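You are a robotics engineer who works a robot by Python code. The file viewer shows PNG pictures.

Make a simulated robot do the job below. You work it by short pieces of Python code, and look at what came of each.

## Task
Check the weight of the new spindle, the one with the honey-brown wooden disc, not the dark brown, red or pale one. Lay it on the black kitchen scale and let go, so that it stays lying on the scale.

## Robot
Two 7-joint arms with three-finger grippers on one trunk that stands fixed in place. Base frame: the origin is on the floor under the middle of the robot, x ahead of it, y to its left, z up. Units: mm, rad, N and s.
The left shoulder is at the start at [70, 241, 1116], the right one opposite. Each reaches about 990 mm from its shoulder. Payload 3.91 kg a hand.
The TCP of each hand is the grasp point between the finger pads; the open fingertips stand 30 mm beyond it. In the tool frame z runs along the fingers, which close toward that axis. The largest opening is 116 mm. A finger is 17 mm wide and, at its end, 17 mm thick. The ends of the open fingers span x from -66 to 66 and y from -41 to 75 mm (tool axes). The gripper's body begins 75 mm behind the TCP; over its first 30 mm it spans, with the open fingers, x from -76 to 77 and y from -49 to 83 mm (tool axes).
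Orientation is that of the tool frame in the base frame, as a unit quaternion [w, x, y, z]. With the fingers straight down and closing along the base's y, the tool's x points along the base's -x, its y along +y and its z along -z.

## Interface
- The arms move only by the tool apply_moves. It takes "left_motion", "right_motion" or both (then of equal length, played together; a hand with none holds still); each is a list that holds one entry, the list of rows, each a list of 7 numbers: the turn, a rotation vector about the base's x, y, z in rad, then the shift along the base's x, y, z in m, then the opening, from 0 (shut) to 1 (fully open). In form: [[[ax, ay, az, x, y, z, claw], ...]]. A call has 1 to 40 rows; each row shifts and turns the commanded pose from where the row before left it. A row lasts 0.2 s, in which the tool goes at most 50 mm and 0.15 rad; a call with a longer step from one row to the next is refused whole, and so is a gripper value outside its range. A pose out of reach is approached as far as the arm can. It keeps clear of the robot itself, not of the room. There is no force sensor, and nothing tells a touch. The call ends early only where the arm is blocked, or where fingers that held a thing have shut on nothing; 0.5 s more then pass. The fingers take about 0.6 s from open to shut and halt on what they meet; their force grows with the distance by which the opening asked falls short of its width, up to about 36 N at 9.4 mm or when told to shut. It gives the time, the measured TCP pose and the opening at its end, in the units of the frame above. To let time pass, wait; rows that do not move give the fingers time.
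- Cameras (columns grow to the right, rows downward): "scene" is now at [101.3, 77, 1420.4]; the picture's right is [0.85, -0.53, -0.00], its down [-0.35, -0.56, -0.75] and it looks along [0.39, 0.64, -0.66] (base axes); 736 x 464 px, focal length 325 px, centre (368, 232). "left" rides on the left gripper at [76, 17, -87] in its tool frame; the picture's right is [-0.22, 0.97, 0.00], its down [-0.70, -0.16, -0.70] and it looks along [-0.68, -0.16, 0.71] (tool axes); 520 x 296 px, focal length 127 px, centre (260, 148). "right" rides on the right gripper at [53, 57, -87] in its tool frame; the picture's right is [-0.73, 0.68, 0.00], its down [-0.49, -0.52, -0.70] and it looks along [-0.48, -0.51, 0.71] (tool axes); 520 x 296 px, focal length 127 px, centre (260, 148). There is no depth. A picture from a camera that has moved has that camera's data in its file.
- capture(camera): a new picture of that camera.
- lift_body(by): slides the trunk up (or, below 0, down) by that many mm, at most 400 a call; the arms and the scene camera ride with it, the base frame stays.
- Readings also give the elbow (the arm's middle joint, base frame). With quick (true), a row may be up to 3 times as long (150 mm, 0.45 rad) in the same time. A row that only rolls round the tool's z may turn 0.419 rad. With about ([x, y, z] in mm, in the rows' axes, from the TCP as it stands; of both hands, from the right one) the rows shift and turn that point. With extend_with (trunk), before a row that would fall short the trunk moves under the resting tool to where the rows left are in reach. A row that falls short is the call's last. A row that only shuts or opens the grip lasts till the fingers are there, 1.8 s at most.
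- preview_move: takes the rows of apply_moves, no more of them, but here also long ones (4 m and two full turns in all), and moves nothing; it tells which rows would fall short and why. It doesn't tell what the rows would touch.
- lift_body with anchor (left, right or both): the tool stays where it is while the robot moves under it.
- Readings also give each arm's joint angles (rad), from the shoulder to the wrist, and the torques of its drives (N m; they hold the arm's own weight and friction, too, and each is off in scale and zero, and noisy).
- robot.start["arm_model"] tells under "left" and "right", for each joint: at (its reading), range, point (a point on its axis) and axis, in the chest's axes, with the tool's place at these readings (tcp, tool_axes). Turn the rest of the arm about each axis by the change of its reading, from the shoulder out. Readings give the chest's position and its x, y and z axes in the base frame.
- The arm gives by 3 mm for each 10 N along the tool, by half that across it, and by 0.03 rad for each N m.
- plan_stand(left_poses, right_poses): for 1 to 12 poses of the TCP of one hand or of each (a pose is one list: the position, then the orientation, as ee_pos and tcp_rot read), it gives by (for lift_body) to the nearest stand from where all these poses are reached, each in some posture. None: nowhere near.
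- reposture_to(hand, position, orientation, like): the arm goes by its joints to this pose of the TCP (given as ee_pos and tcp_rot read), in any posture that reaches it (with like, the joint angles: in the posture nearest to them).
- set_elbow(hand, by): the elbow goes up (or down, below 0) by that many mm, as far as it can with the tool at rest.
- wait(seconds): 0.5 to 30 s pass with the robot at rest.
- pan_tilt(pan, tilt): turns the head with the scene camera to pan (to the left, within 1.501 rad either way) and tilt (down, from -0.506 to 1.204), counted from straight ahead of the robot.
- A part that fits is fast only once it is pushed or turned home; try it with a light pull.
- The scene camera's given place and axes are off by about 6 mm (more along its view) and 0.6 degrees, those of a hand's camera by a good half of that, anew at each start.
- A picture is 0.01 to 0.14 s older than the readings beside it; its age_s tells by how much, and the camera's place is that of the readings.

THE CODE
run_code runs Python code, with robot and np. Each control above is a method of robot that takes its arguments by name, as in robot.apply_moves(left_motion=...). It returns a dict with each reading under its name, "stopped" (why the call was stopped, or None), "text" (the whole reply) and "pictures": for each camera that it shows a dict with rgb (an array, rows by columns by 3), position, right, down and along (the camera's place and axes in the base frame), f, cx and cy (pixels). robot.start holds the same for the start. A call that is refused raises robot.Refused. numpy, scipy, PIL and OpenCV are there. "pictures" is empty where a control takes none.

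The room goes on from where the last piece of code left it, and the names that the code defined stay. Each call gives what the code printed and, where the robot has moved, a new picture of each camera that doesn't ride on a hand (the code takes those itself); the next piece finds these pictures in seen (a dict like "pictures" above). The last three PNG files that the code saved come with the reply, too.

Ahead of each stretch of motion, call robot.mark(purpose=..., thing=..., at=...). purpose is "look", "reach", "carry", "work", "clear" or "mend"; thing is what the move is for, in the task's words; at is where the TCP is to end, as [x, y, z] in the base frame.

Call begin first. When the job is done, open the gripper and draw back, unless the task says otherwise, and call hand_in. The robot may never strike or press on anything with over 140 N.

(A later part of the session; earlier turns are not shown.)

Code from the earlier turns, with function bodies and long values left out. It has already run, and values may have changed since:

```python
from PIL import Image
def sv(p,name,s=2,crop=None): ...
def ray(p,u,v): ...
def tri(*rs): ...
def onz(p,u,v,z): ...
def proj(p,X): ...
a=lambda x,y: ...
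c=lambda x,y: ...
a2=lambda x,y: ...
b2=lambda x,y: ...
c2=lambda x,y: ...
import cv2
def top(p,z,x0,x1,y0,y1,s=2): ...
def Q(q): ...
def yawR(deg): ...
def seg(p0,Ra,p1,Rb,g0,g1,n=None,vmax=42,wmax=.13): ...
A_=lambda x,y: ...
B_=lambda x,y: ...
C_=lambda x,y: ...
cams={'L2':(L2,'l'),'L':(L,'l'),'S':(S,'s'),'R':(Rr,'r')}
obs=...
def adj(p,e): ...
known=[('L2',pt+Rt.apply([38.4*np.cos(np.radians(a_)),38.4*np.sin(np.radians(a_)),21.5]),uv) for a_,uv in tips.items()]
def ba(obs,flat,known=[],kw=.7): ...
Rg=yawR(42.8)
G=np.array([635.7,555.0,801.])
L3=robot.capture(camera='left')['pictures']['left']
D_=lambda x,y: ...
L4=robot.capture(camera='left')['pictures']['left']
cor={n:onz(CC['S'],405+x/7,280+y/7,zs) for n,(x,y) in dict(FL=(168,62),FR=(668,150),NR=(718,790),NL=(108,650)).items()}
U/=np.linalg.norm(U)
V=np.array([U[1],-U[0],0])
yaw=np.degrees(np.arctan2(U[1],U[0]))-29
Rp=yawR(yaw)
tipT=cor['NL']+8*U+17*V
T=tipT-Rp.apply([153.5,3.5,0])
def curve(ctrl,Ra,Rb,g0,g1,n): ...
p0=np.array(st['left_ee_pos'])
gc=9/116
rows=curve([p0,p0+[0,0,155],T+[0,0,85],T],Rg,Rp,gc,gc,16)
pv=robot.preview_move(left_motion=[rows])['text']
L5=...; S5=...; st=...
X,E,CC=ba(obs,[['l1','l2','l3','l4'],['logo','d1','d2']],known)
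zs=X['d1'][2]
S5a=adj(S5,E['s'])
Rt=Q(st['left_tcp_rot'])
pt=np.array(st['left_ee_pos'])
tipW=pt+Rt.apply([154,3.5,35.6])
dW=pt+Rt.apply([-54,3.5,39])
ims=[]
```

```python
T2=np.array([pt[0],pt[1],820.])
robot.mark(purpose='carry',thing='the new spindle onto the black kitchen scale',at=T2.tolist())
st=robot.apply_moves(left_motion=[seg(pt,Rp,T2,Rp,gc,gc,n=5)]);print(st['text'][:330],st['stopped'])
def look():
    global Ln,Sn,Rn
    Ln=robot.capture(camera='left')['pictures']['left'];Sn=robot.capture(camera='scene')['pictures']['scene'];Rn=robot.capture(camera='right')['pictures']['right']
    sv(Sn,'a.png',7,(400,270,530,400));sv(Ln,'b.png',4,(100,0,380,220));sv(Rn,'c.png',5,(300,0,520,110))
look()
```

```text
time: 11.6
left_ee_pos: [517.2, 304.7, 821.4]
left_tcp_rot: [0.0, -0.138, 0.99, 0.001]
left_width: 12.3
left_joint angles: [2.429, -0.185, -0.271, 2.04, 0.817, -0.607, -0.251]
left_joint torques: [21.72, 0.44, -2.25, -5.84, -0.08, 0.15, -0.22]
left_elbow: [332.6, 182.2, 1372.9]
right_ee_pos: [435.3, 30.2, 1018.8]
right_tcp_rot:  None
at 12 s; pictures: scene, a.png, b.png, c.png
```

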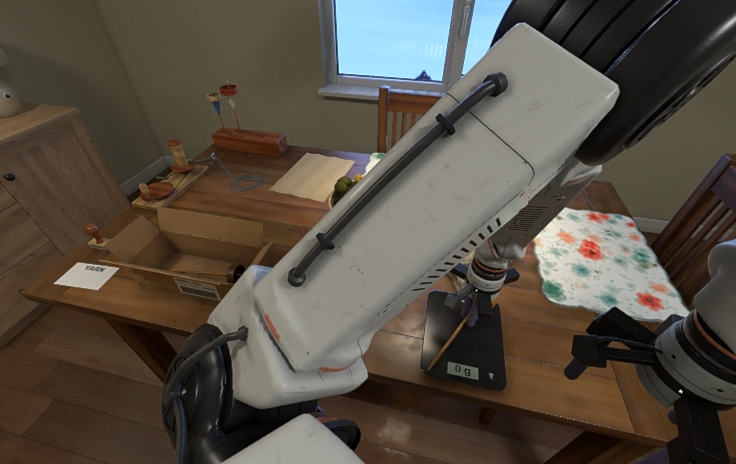

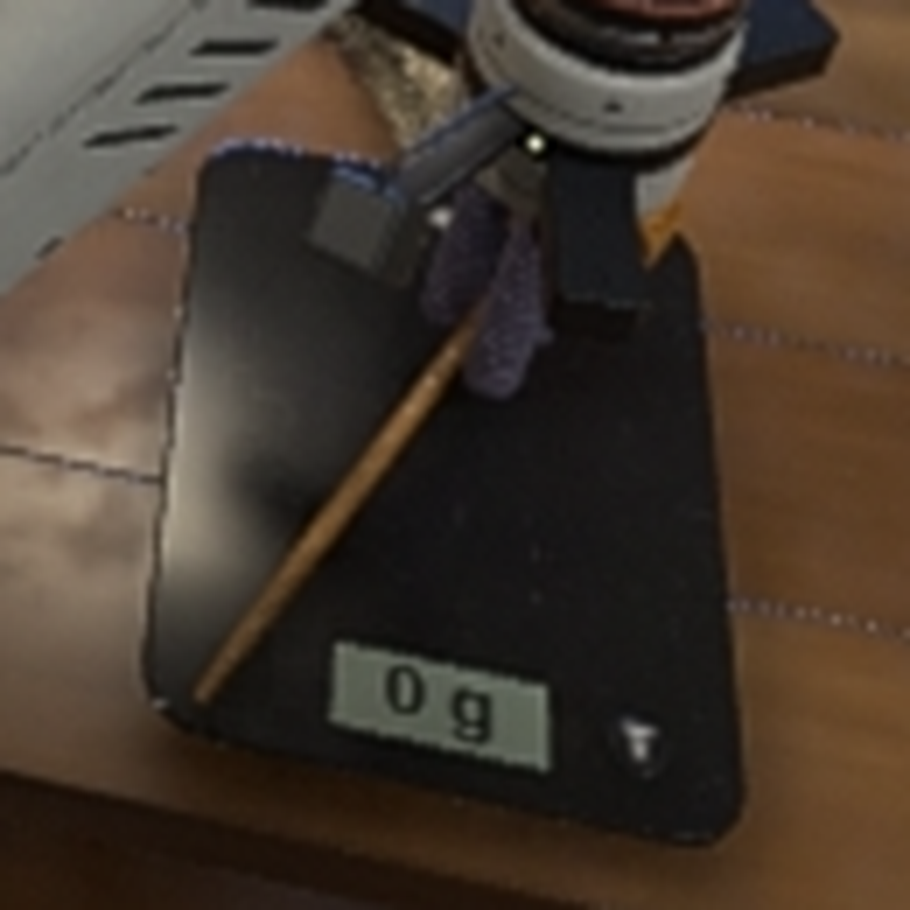

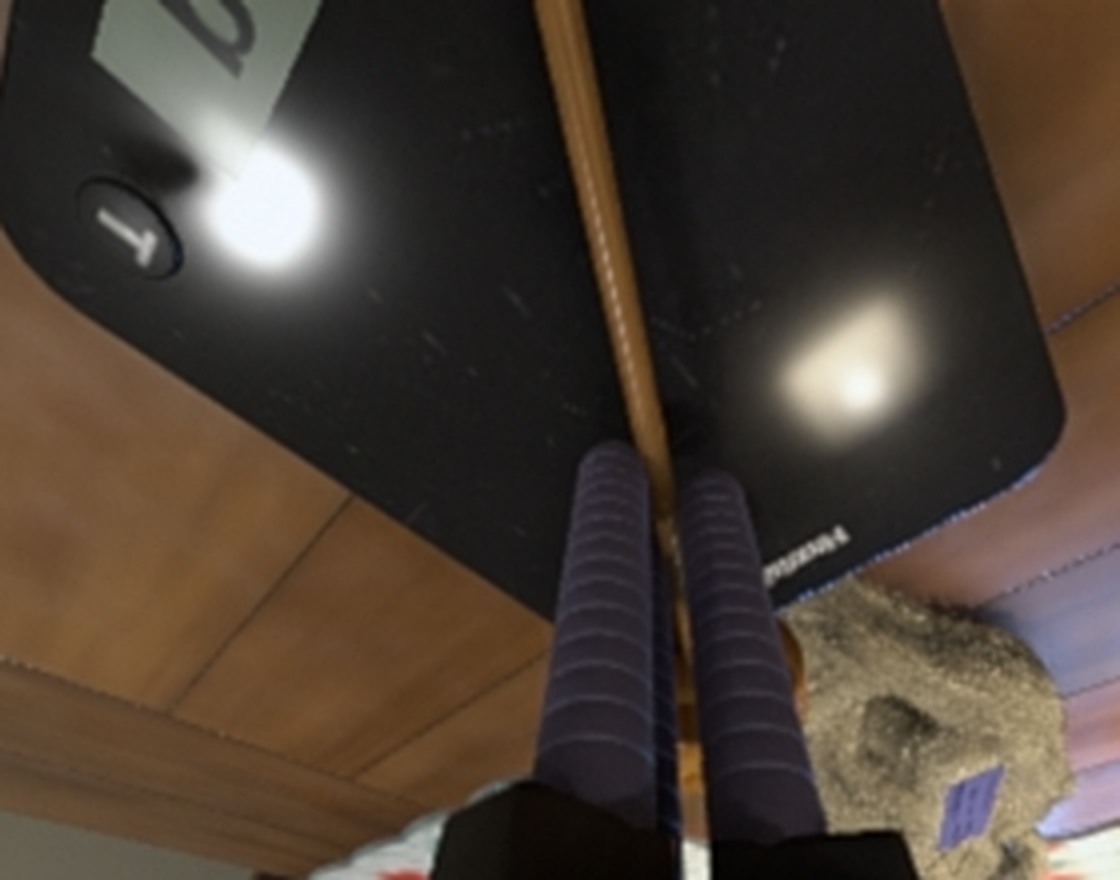

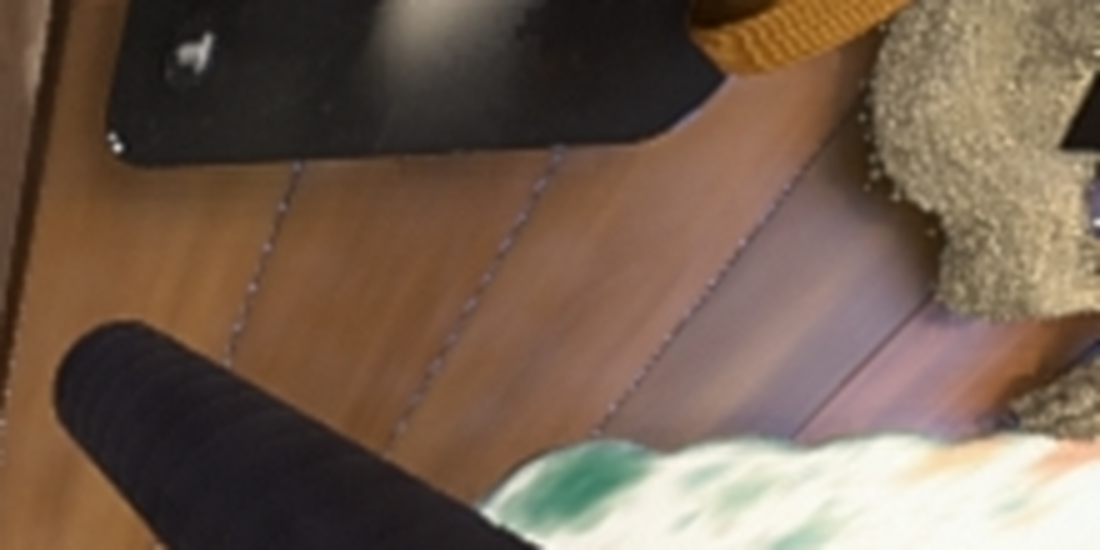

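```python
robot.mark(purpose='carry',thing='the new spindle onto the black kitchen scale',at=[517.2,304.7,818.4])
st=robot.apply_moves(left_motion=[[[0,0,0,0,0,-.002,gc],[0,0,0,0,0,-.001,gc]]]);print(st['text'][:330],st['stopped']);look()
```

```text
time: 12.3
left_ee_pos: [519.3, 304.3, 818.0]
left_tcp_rot: [0.0, -0.138, 0.99, 0.001]
left_width: 12.3
left_joint angles: [2.423, -0.182, -0.269, 2.037, 0.819, -0.602, -0.253]
left_joint torques: [19.75, 0.5, -3.0, -5.63, -0.29, 0.18, -0.15]
left_elbow: [332.4, 180.0, 1370.3]
right_ee_pos: [435.3, 30.0, 1018.9]
right_tcp_rot: [ None
at 12 s; pictures: scene, a.png, b.png, c.png
```

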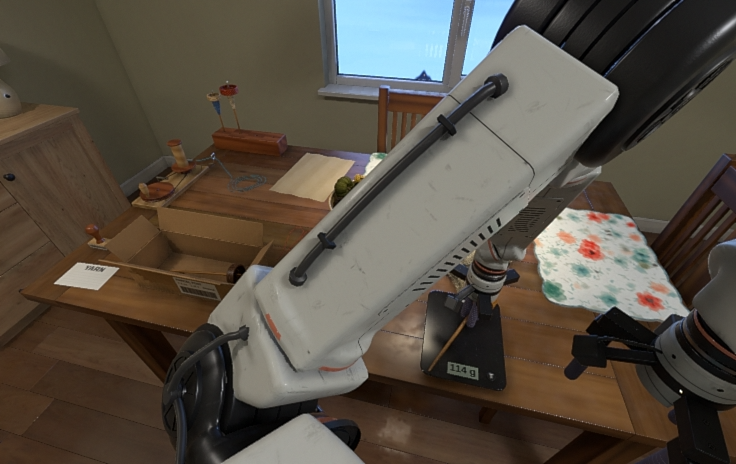

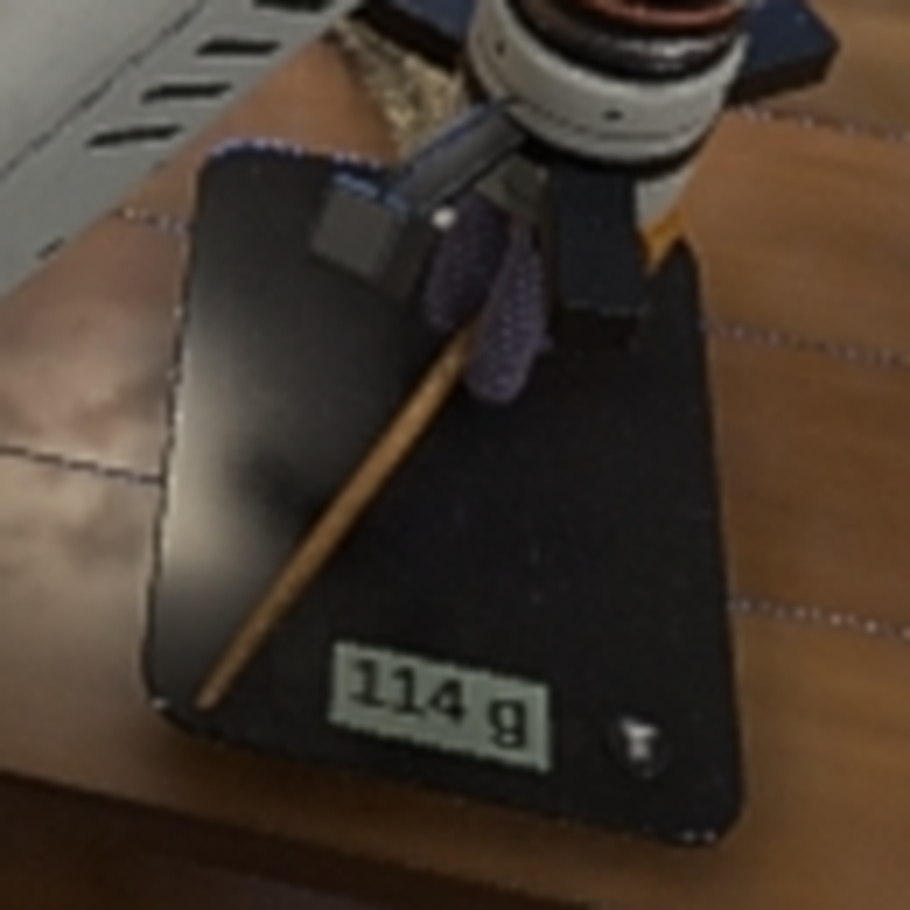

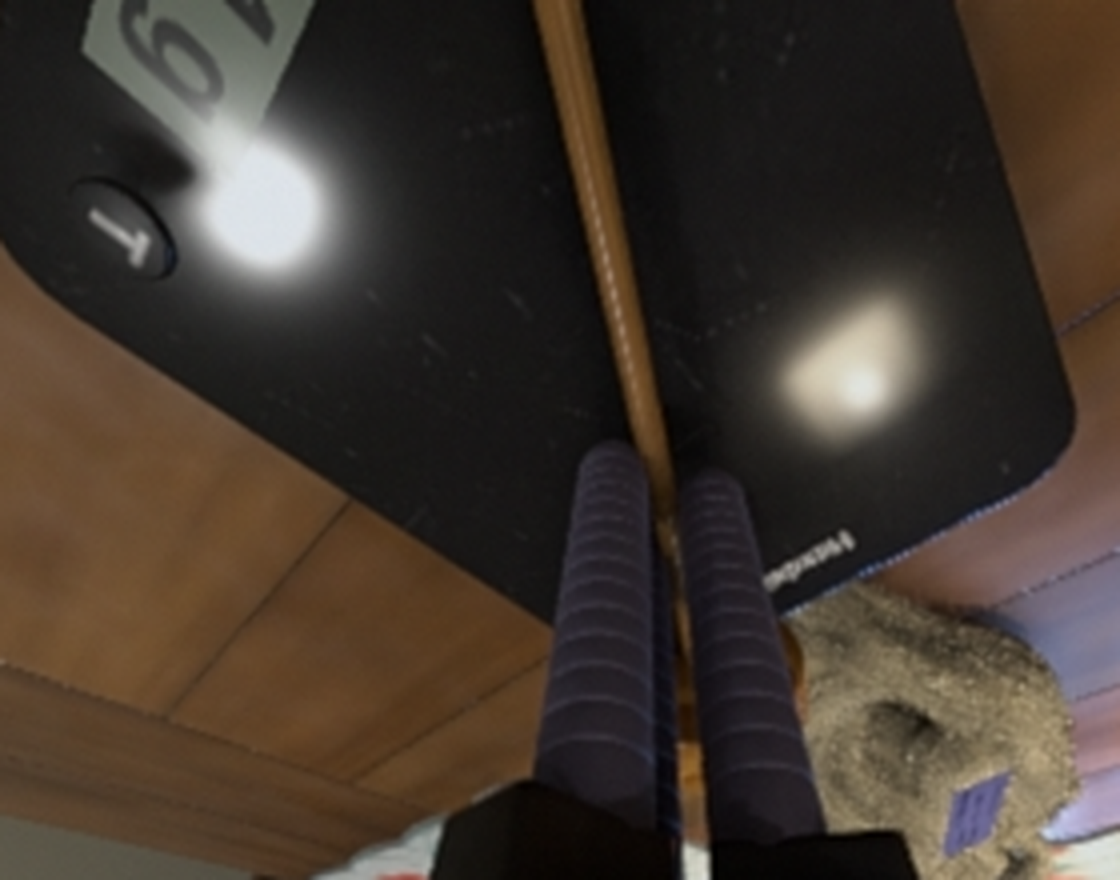

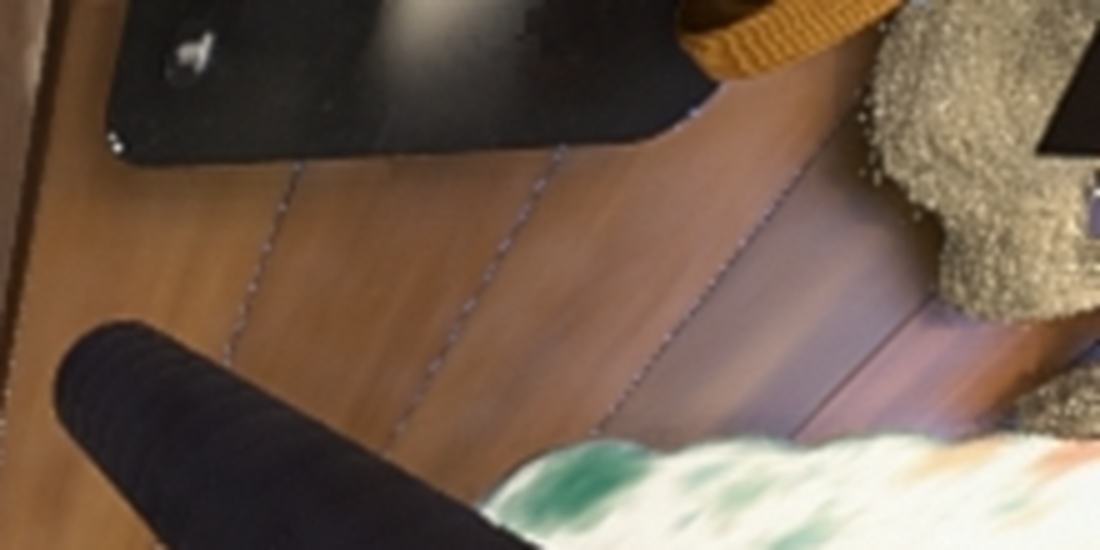

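```python
robot.mark(purpose='clear',thing='the new spindle on the scale',at=list(map(float,st['left_ee_pos'])))
st=robot.apply_moves(left_motion=[[[0,0,0,0,0,0,w/116] for w in (12.5,16,19.5,24,31,40)]]);print(st['text'][:330],st['stopped']);look();La=Ln
```

```text
time: 14.3
left_ee_pos: [518.6, 304.7, 817.1]
left_tcp_rot: [-0.003, -0.139, 0.99, 0.0]
left_width: 39.5
left_joint angles: [2.421, -0.182, -0.271, 2.033, 0.815, -0.607, -0.25]
left_joint torques: [20.71, -0.4, -2.45, -6.11, -0.03, -0.02, -0.14]
left_elbow: [335.3, 182.5, 1369.4]
right_ee_pos: [435.3, 30.1, 1018.9]
right_tcp_rot None
at 14 s; pictures: scene, a.png, b.png, c.png
```

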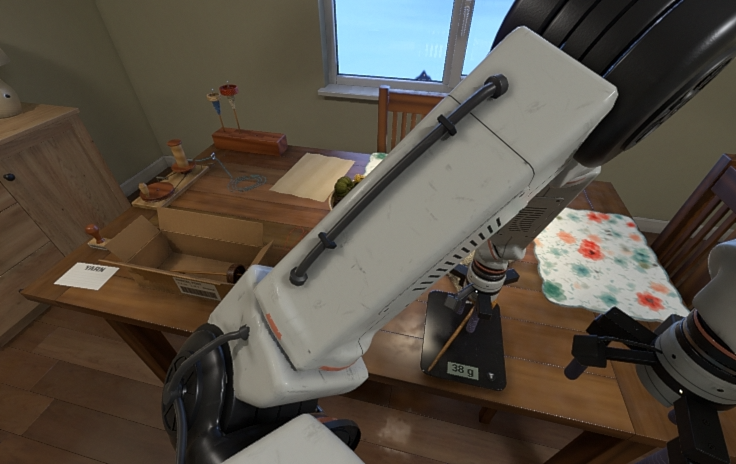

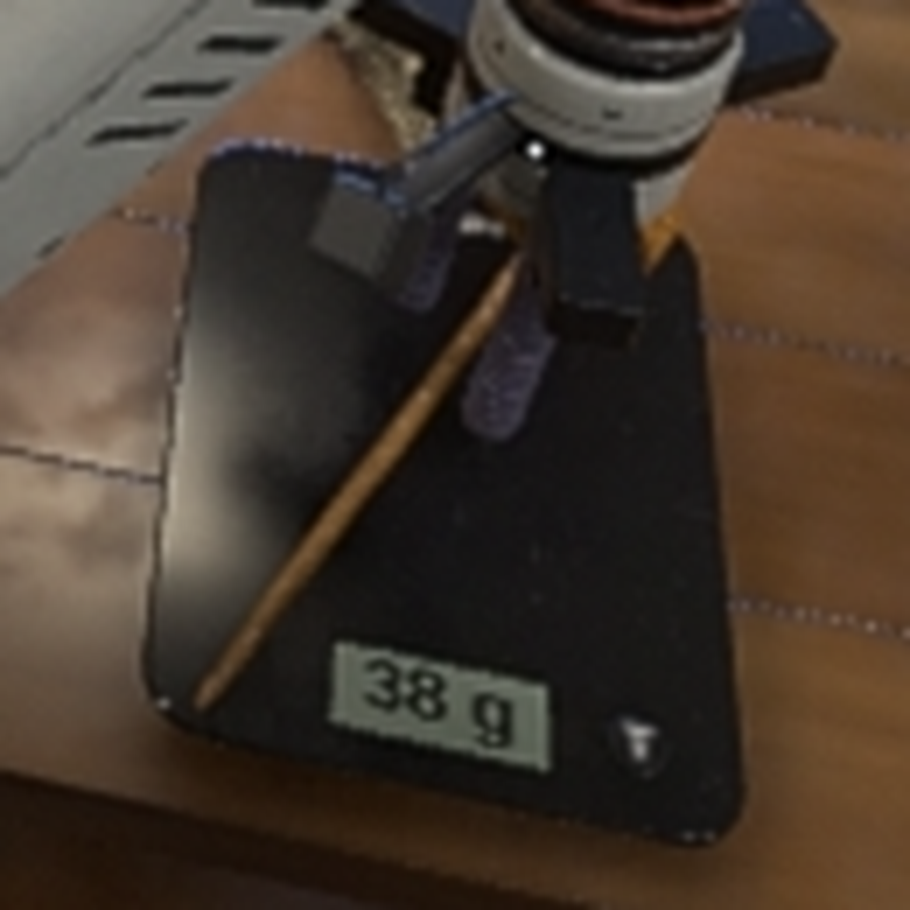

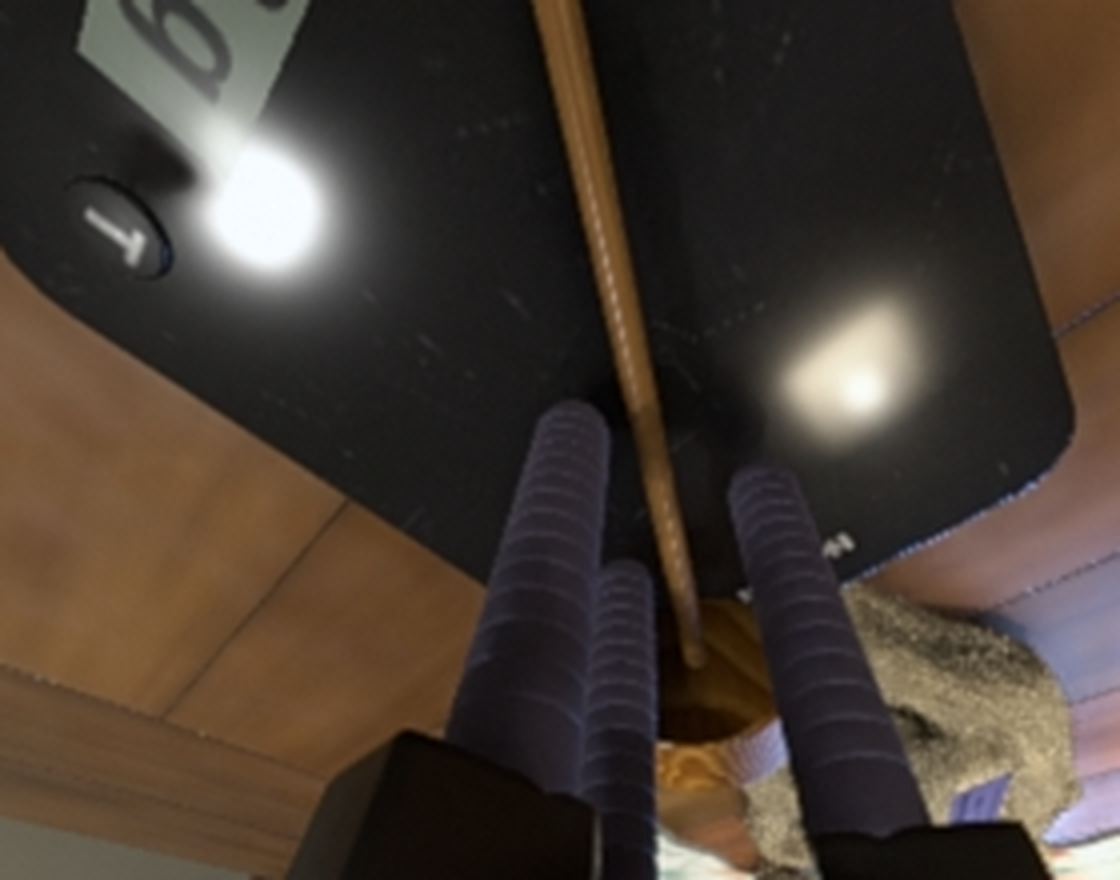

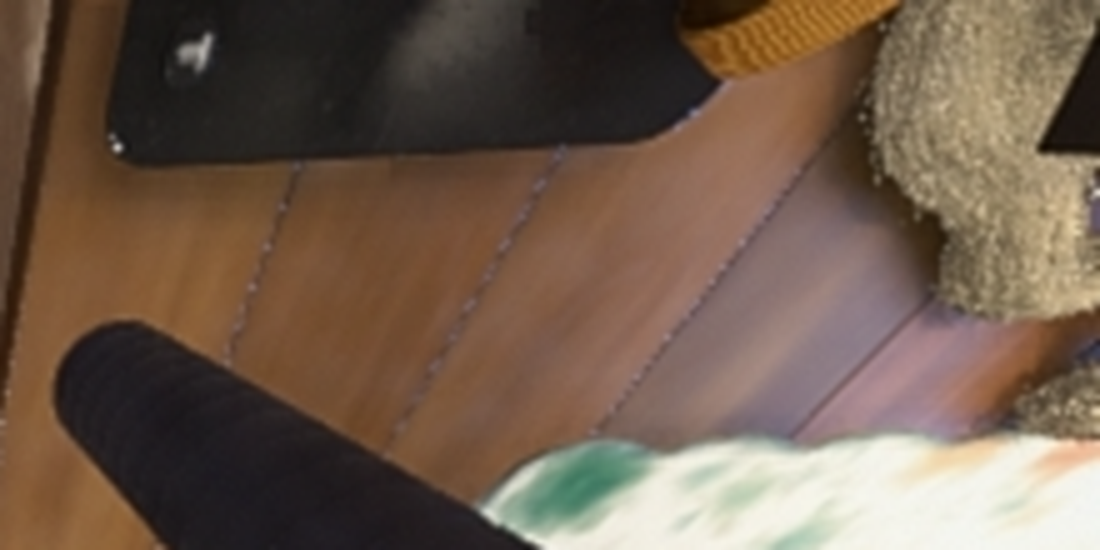

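```python
p0=np.array(st['left_ee_pos']);H=np.array([480,400,1010.])
rows=curve([p0,p0+[0,0,130],p0+[0,0,170],H],Rp,Rp,40/116,40/116,10)
z=0;g=40/116
for r in rows:
    if z>.07: g=min(1,g+.17)
    z+=r[5];r[6]=g
pv=robot.preview_move(left_motion=[rows])['text'];print(pv)
if 'every row' in pv:
    robot.mark(purpose='clear',thing='the new spindle on the scale',at=H.tolist())
    st=robot.apply_moves(left_motion=[rows]);print(st['text'][:330],st['stopped'])
    Sa=robot.capture(camera='scene')['pictures']['scene']
    robot.wait(seconds=2);look()
    Image.fromarray(np.hstack([np.asarray(q['rgb'])[270:400,410:530] for q in (Sa,Sn)]).astype(np.uint8)).resize((1440,780),Image.LANCZOS).save('a.png');sv(Ln,'b.png',2.5)
```

```text
every row is in reach
time: 16.7
left_ee_pos: [479.9, 400.4, 1009.0]
left_tcp_rot: [-0.001, -0.138, 0.99, 0.0]
left_width: 115.6
left_joint angles: [2.81, -0.14, -0.506, 2.044, 0.641, -1.051, -0.12]
left_joint torques: [15.37, -3.67, -2.06, -9.31, -0.1, 0.09, -0.13]
left_elbow: [217.5, 203.9, 1454.1]
right_ee_pos: [435.3, 30.3, 1018.8]
right_tcp_rot: None
at 19 s; pictures: scene, c.png, a.png, b.png
```

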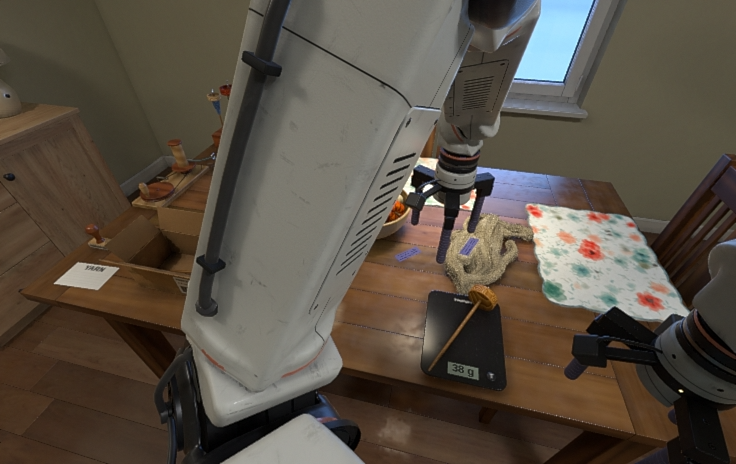

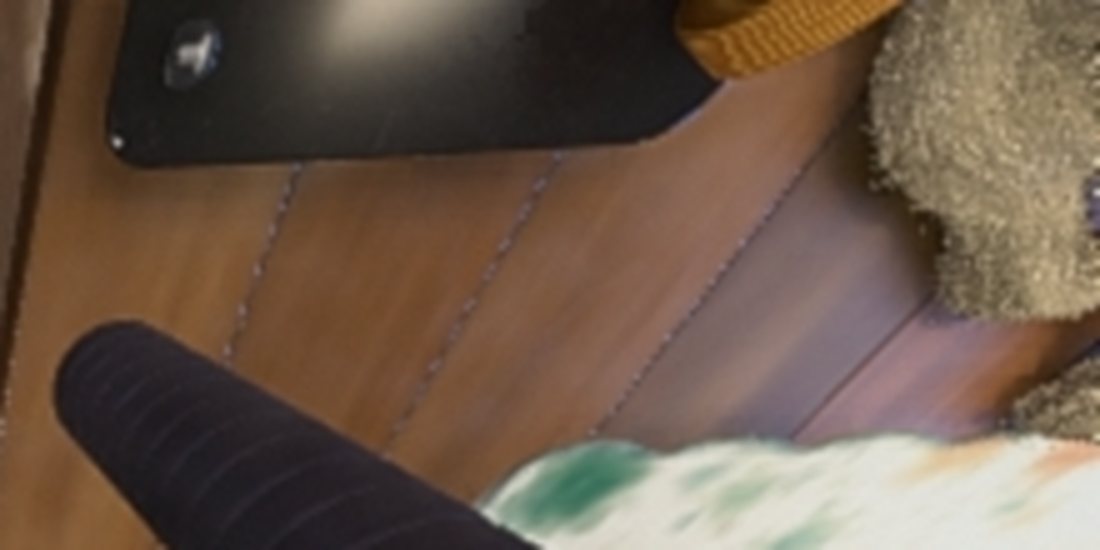

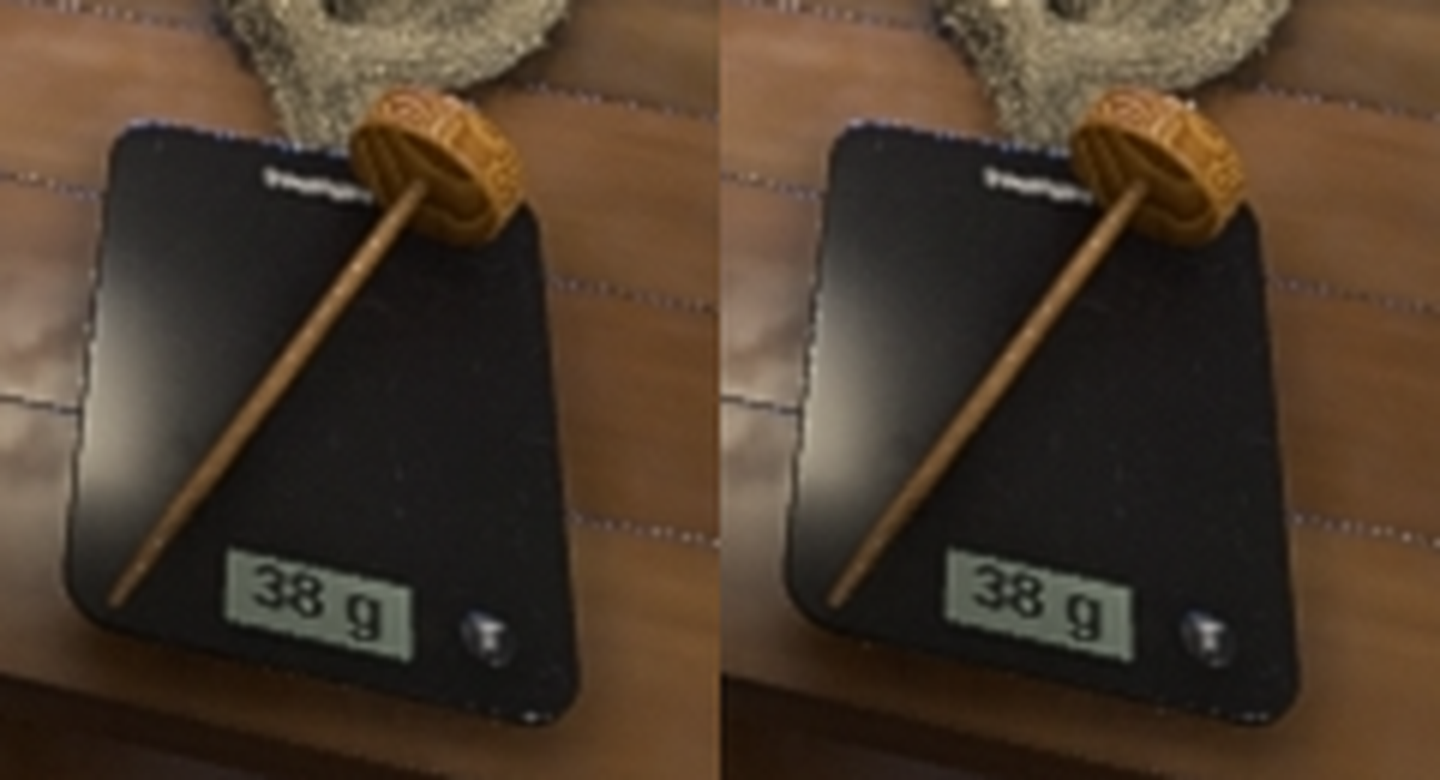

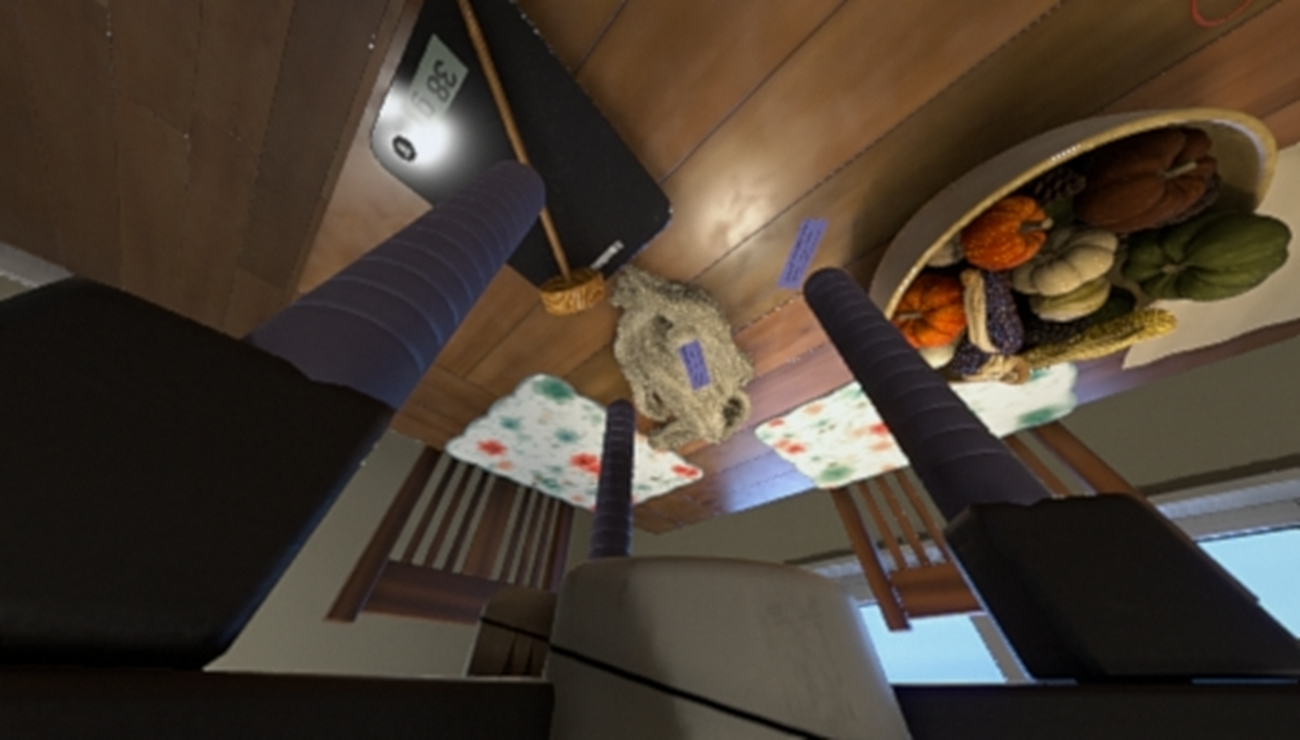

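Request:
hand_in()

```text
Handed in.
```

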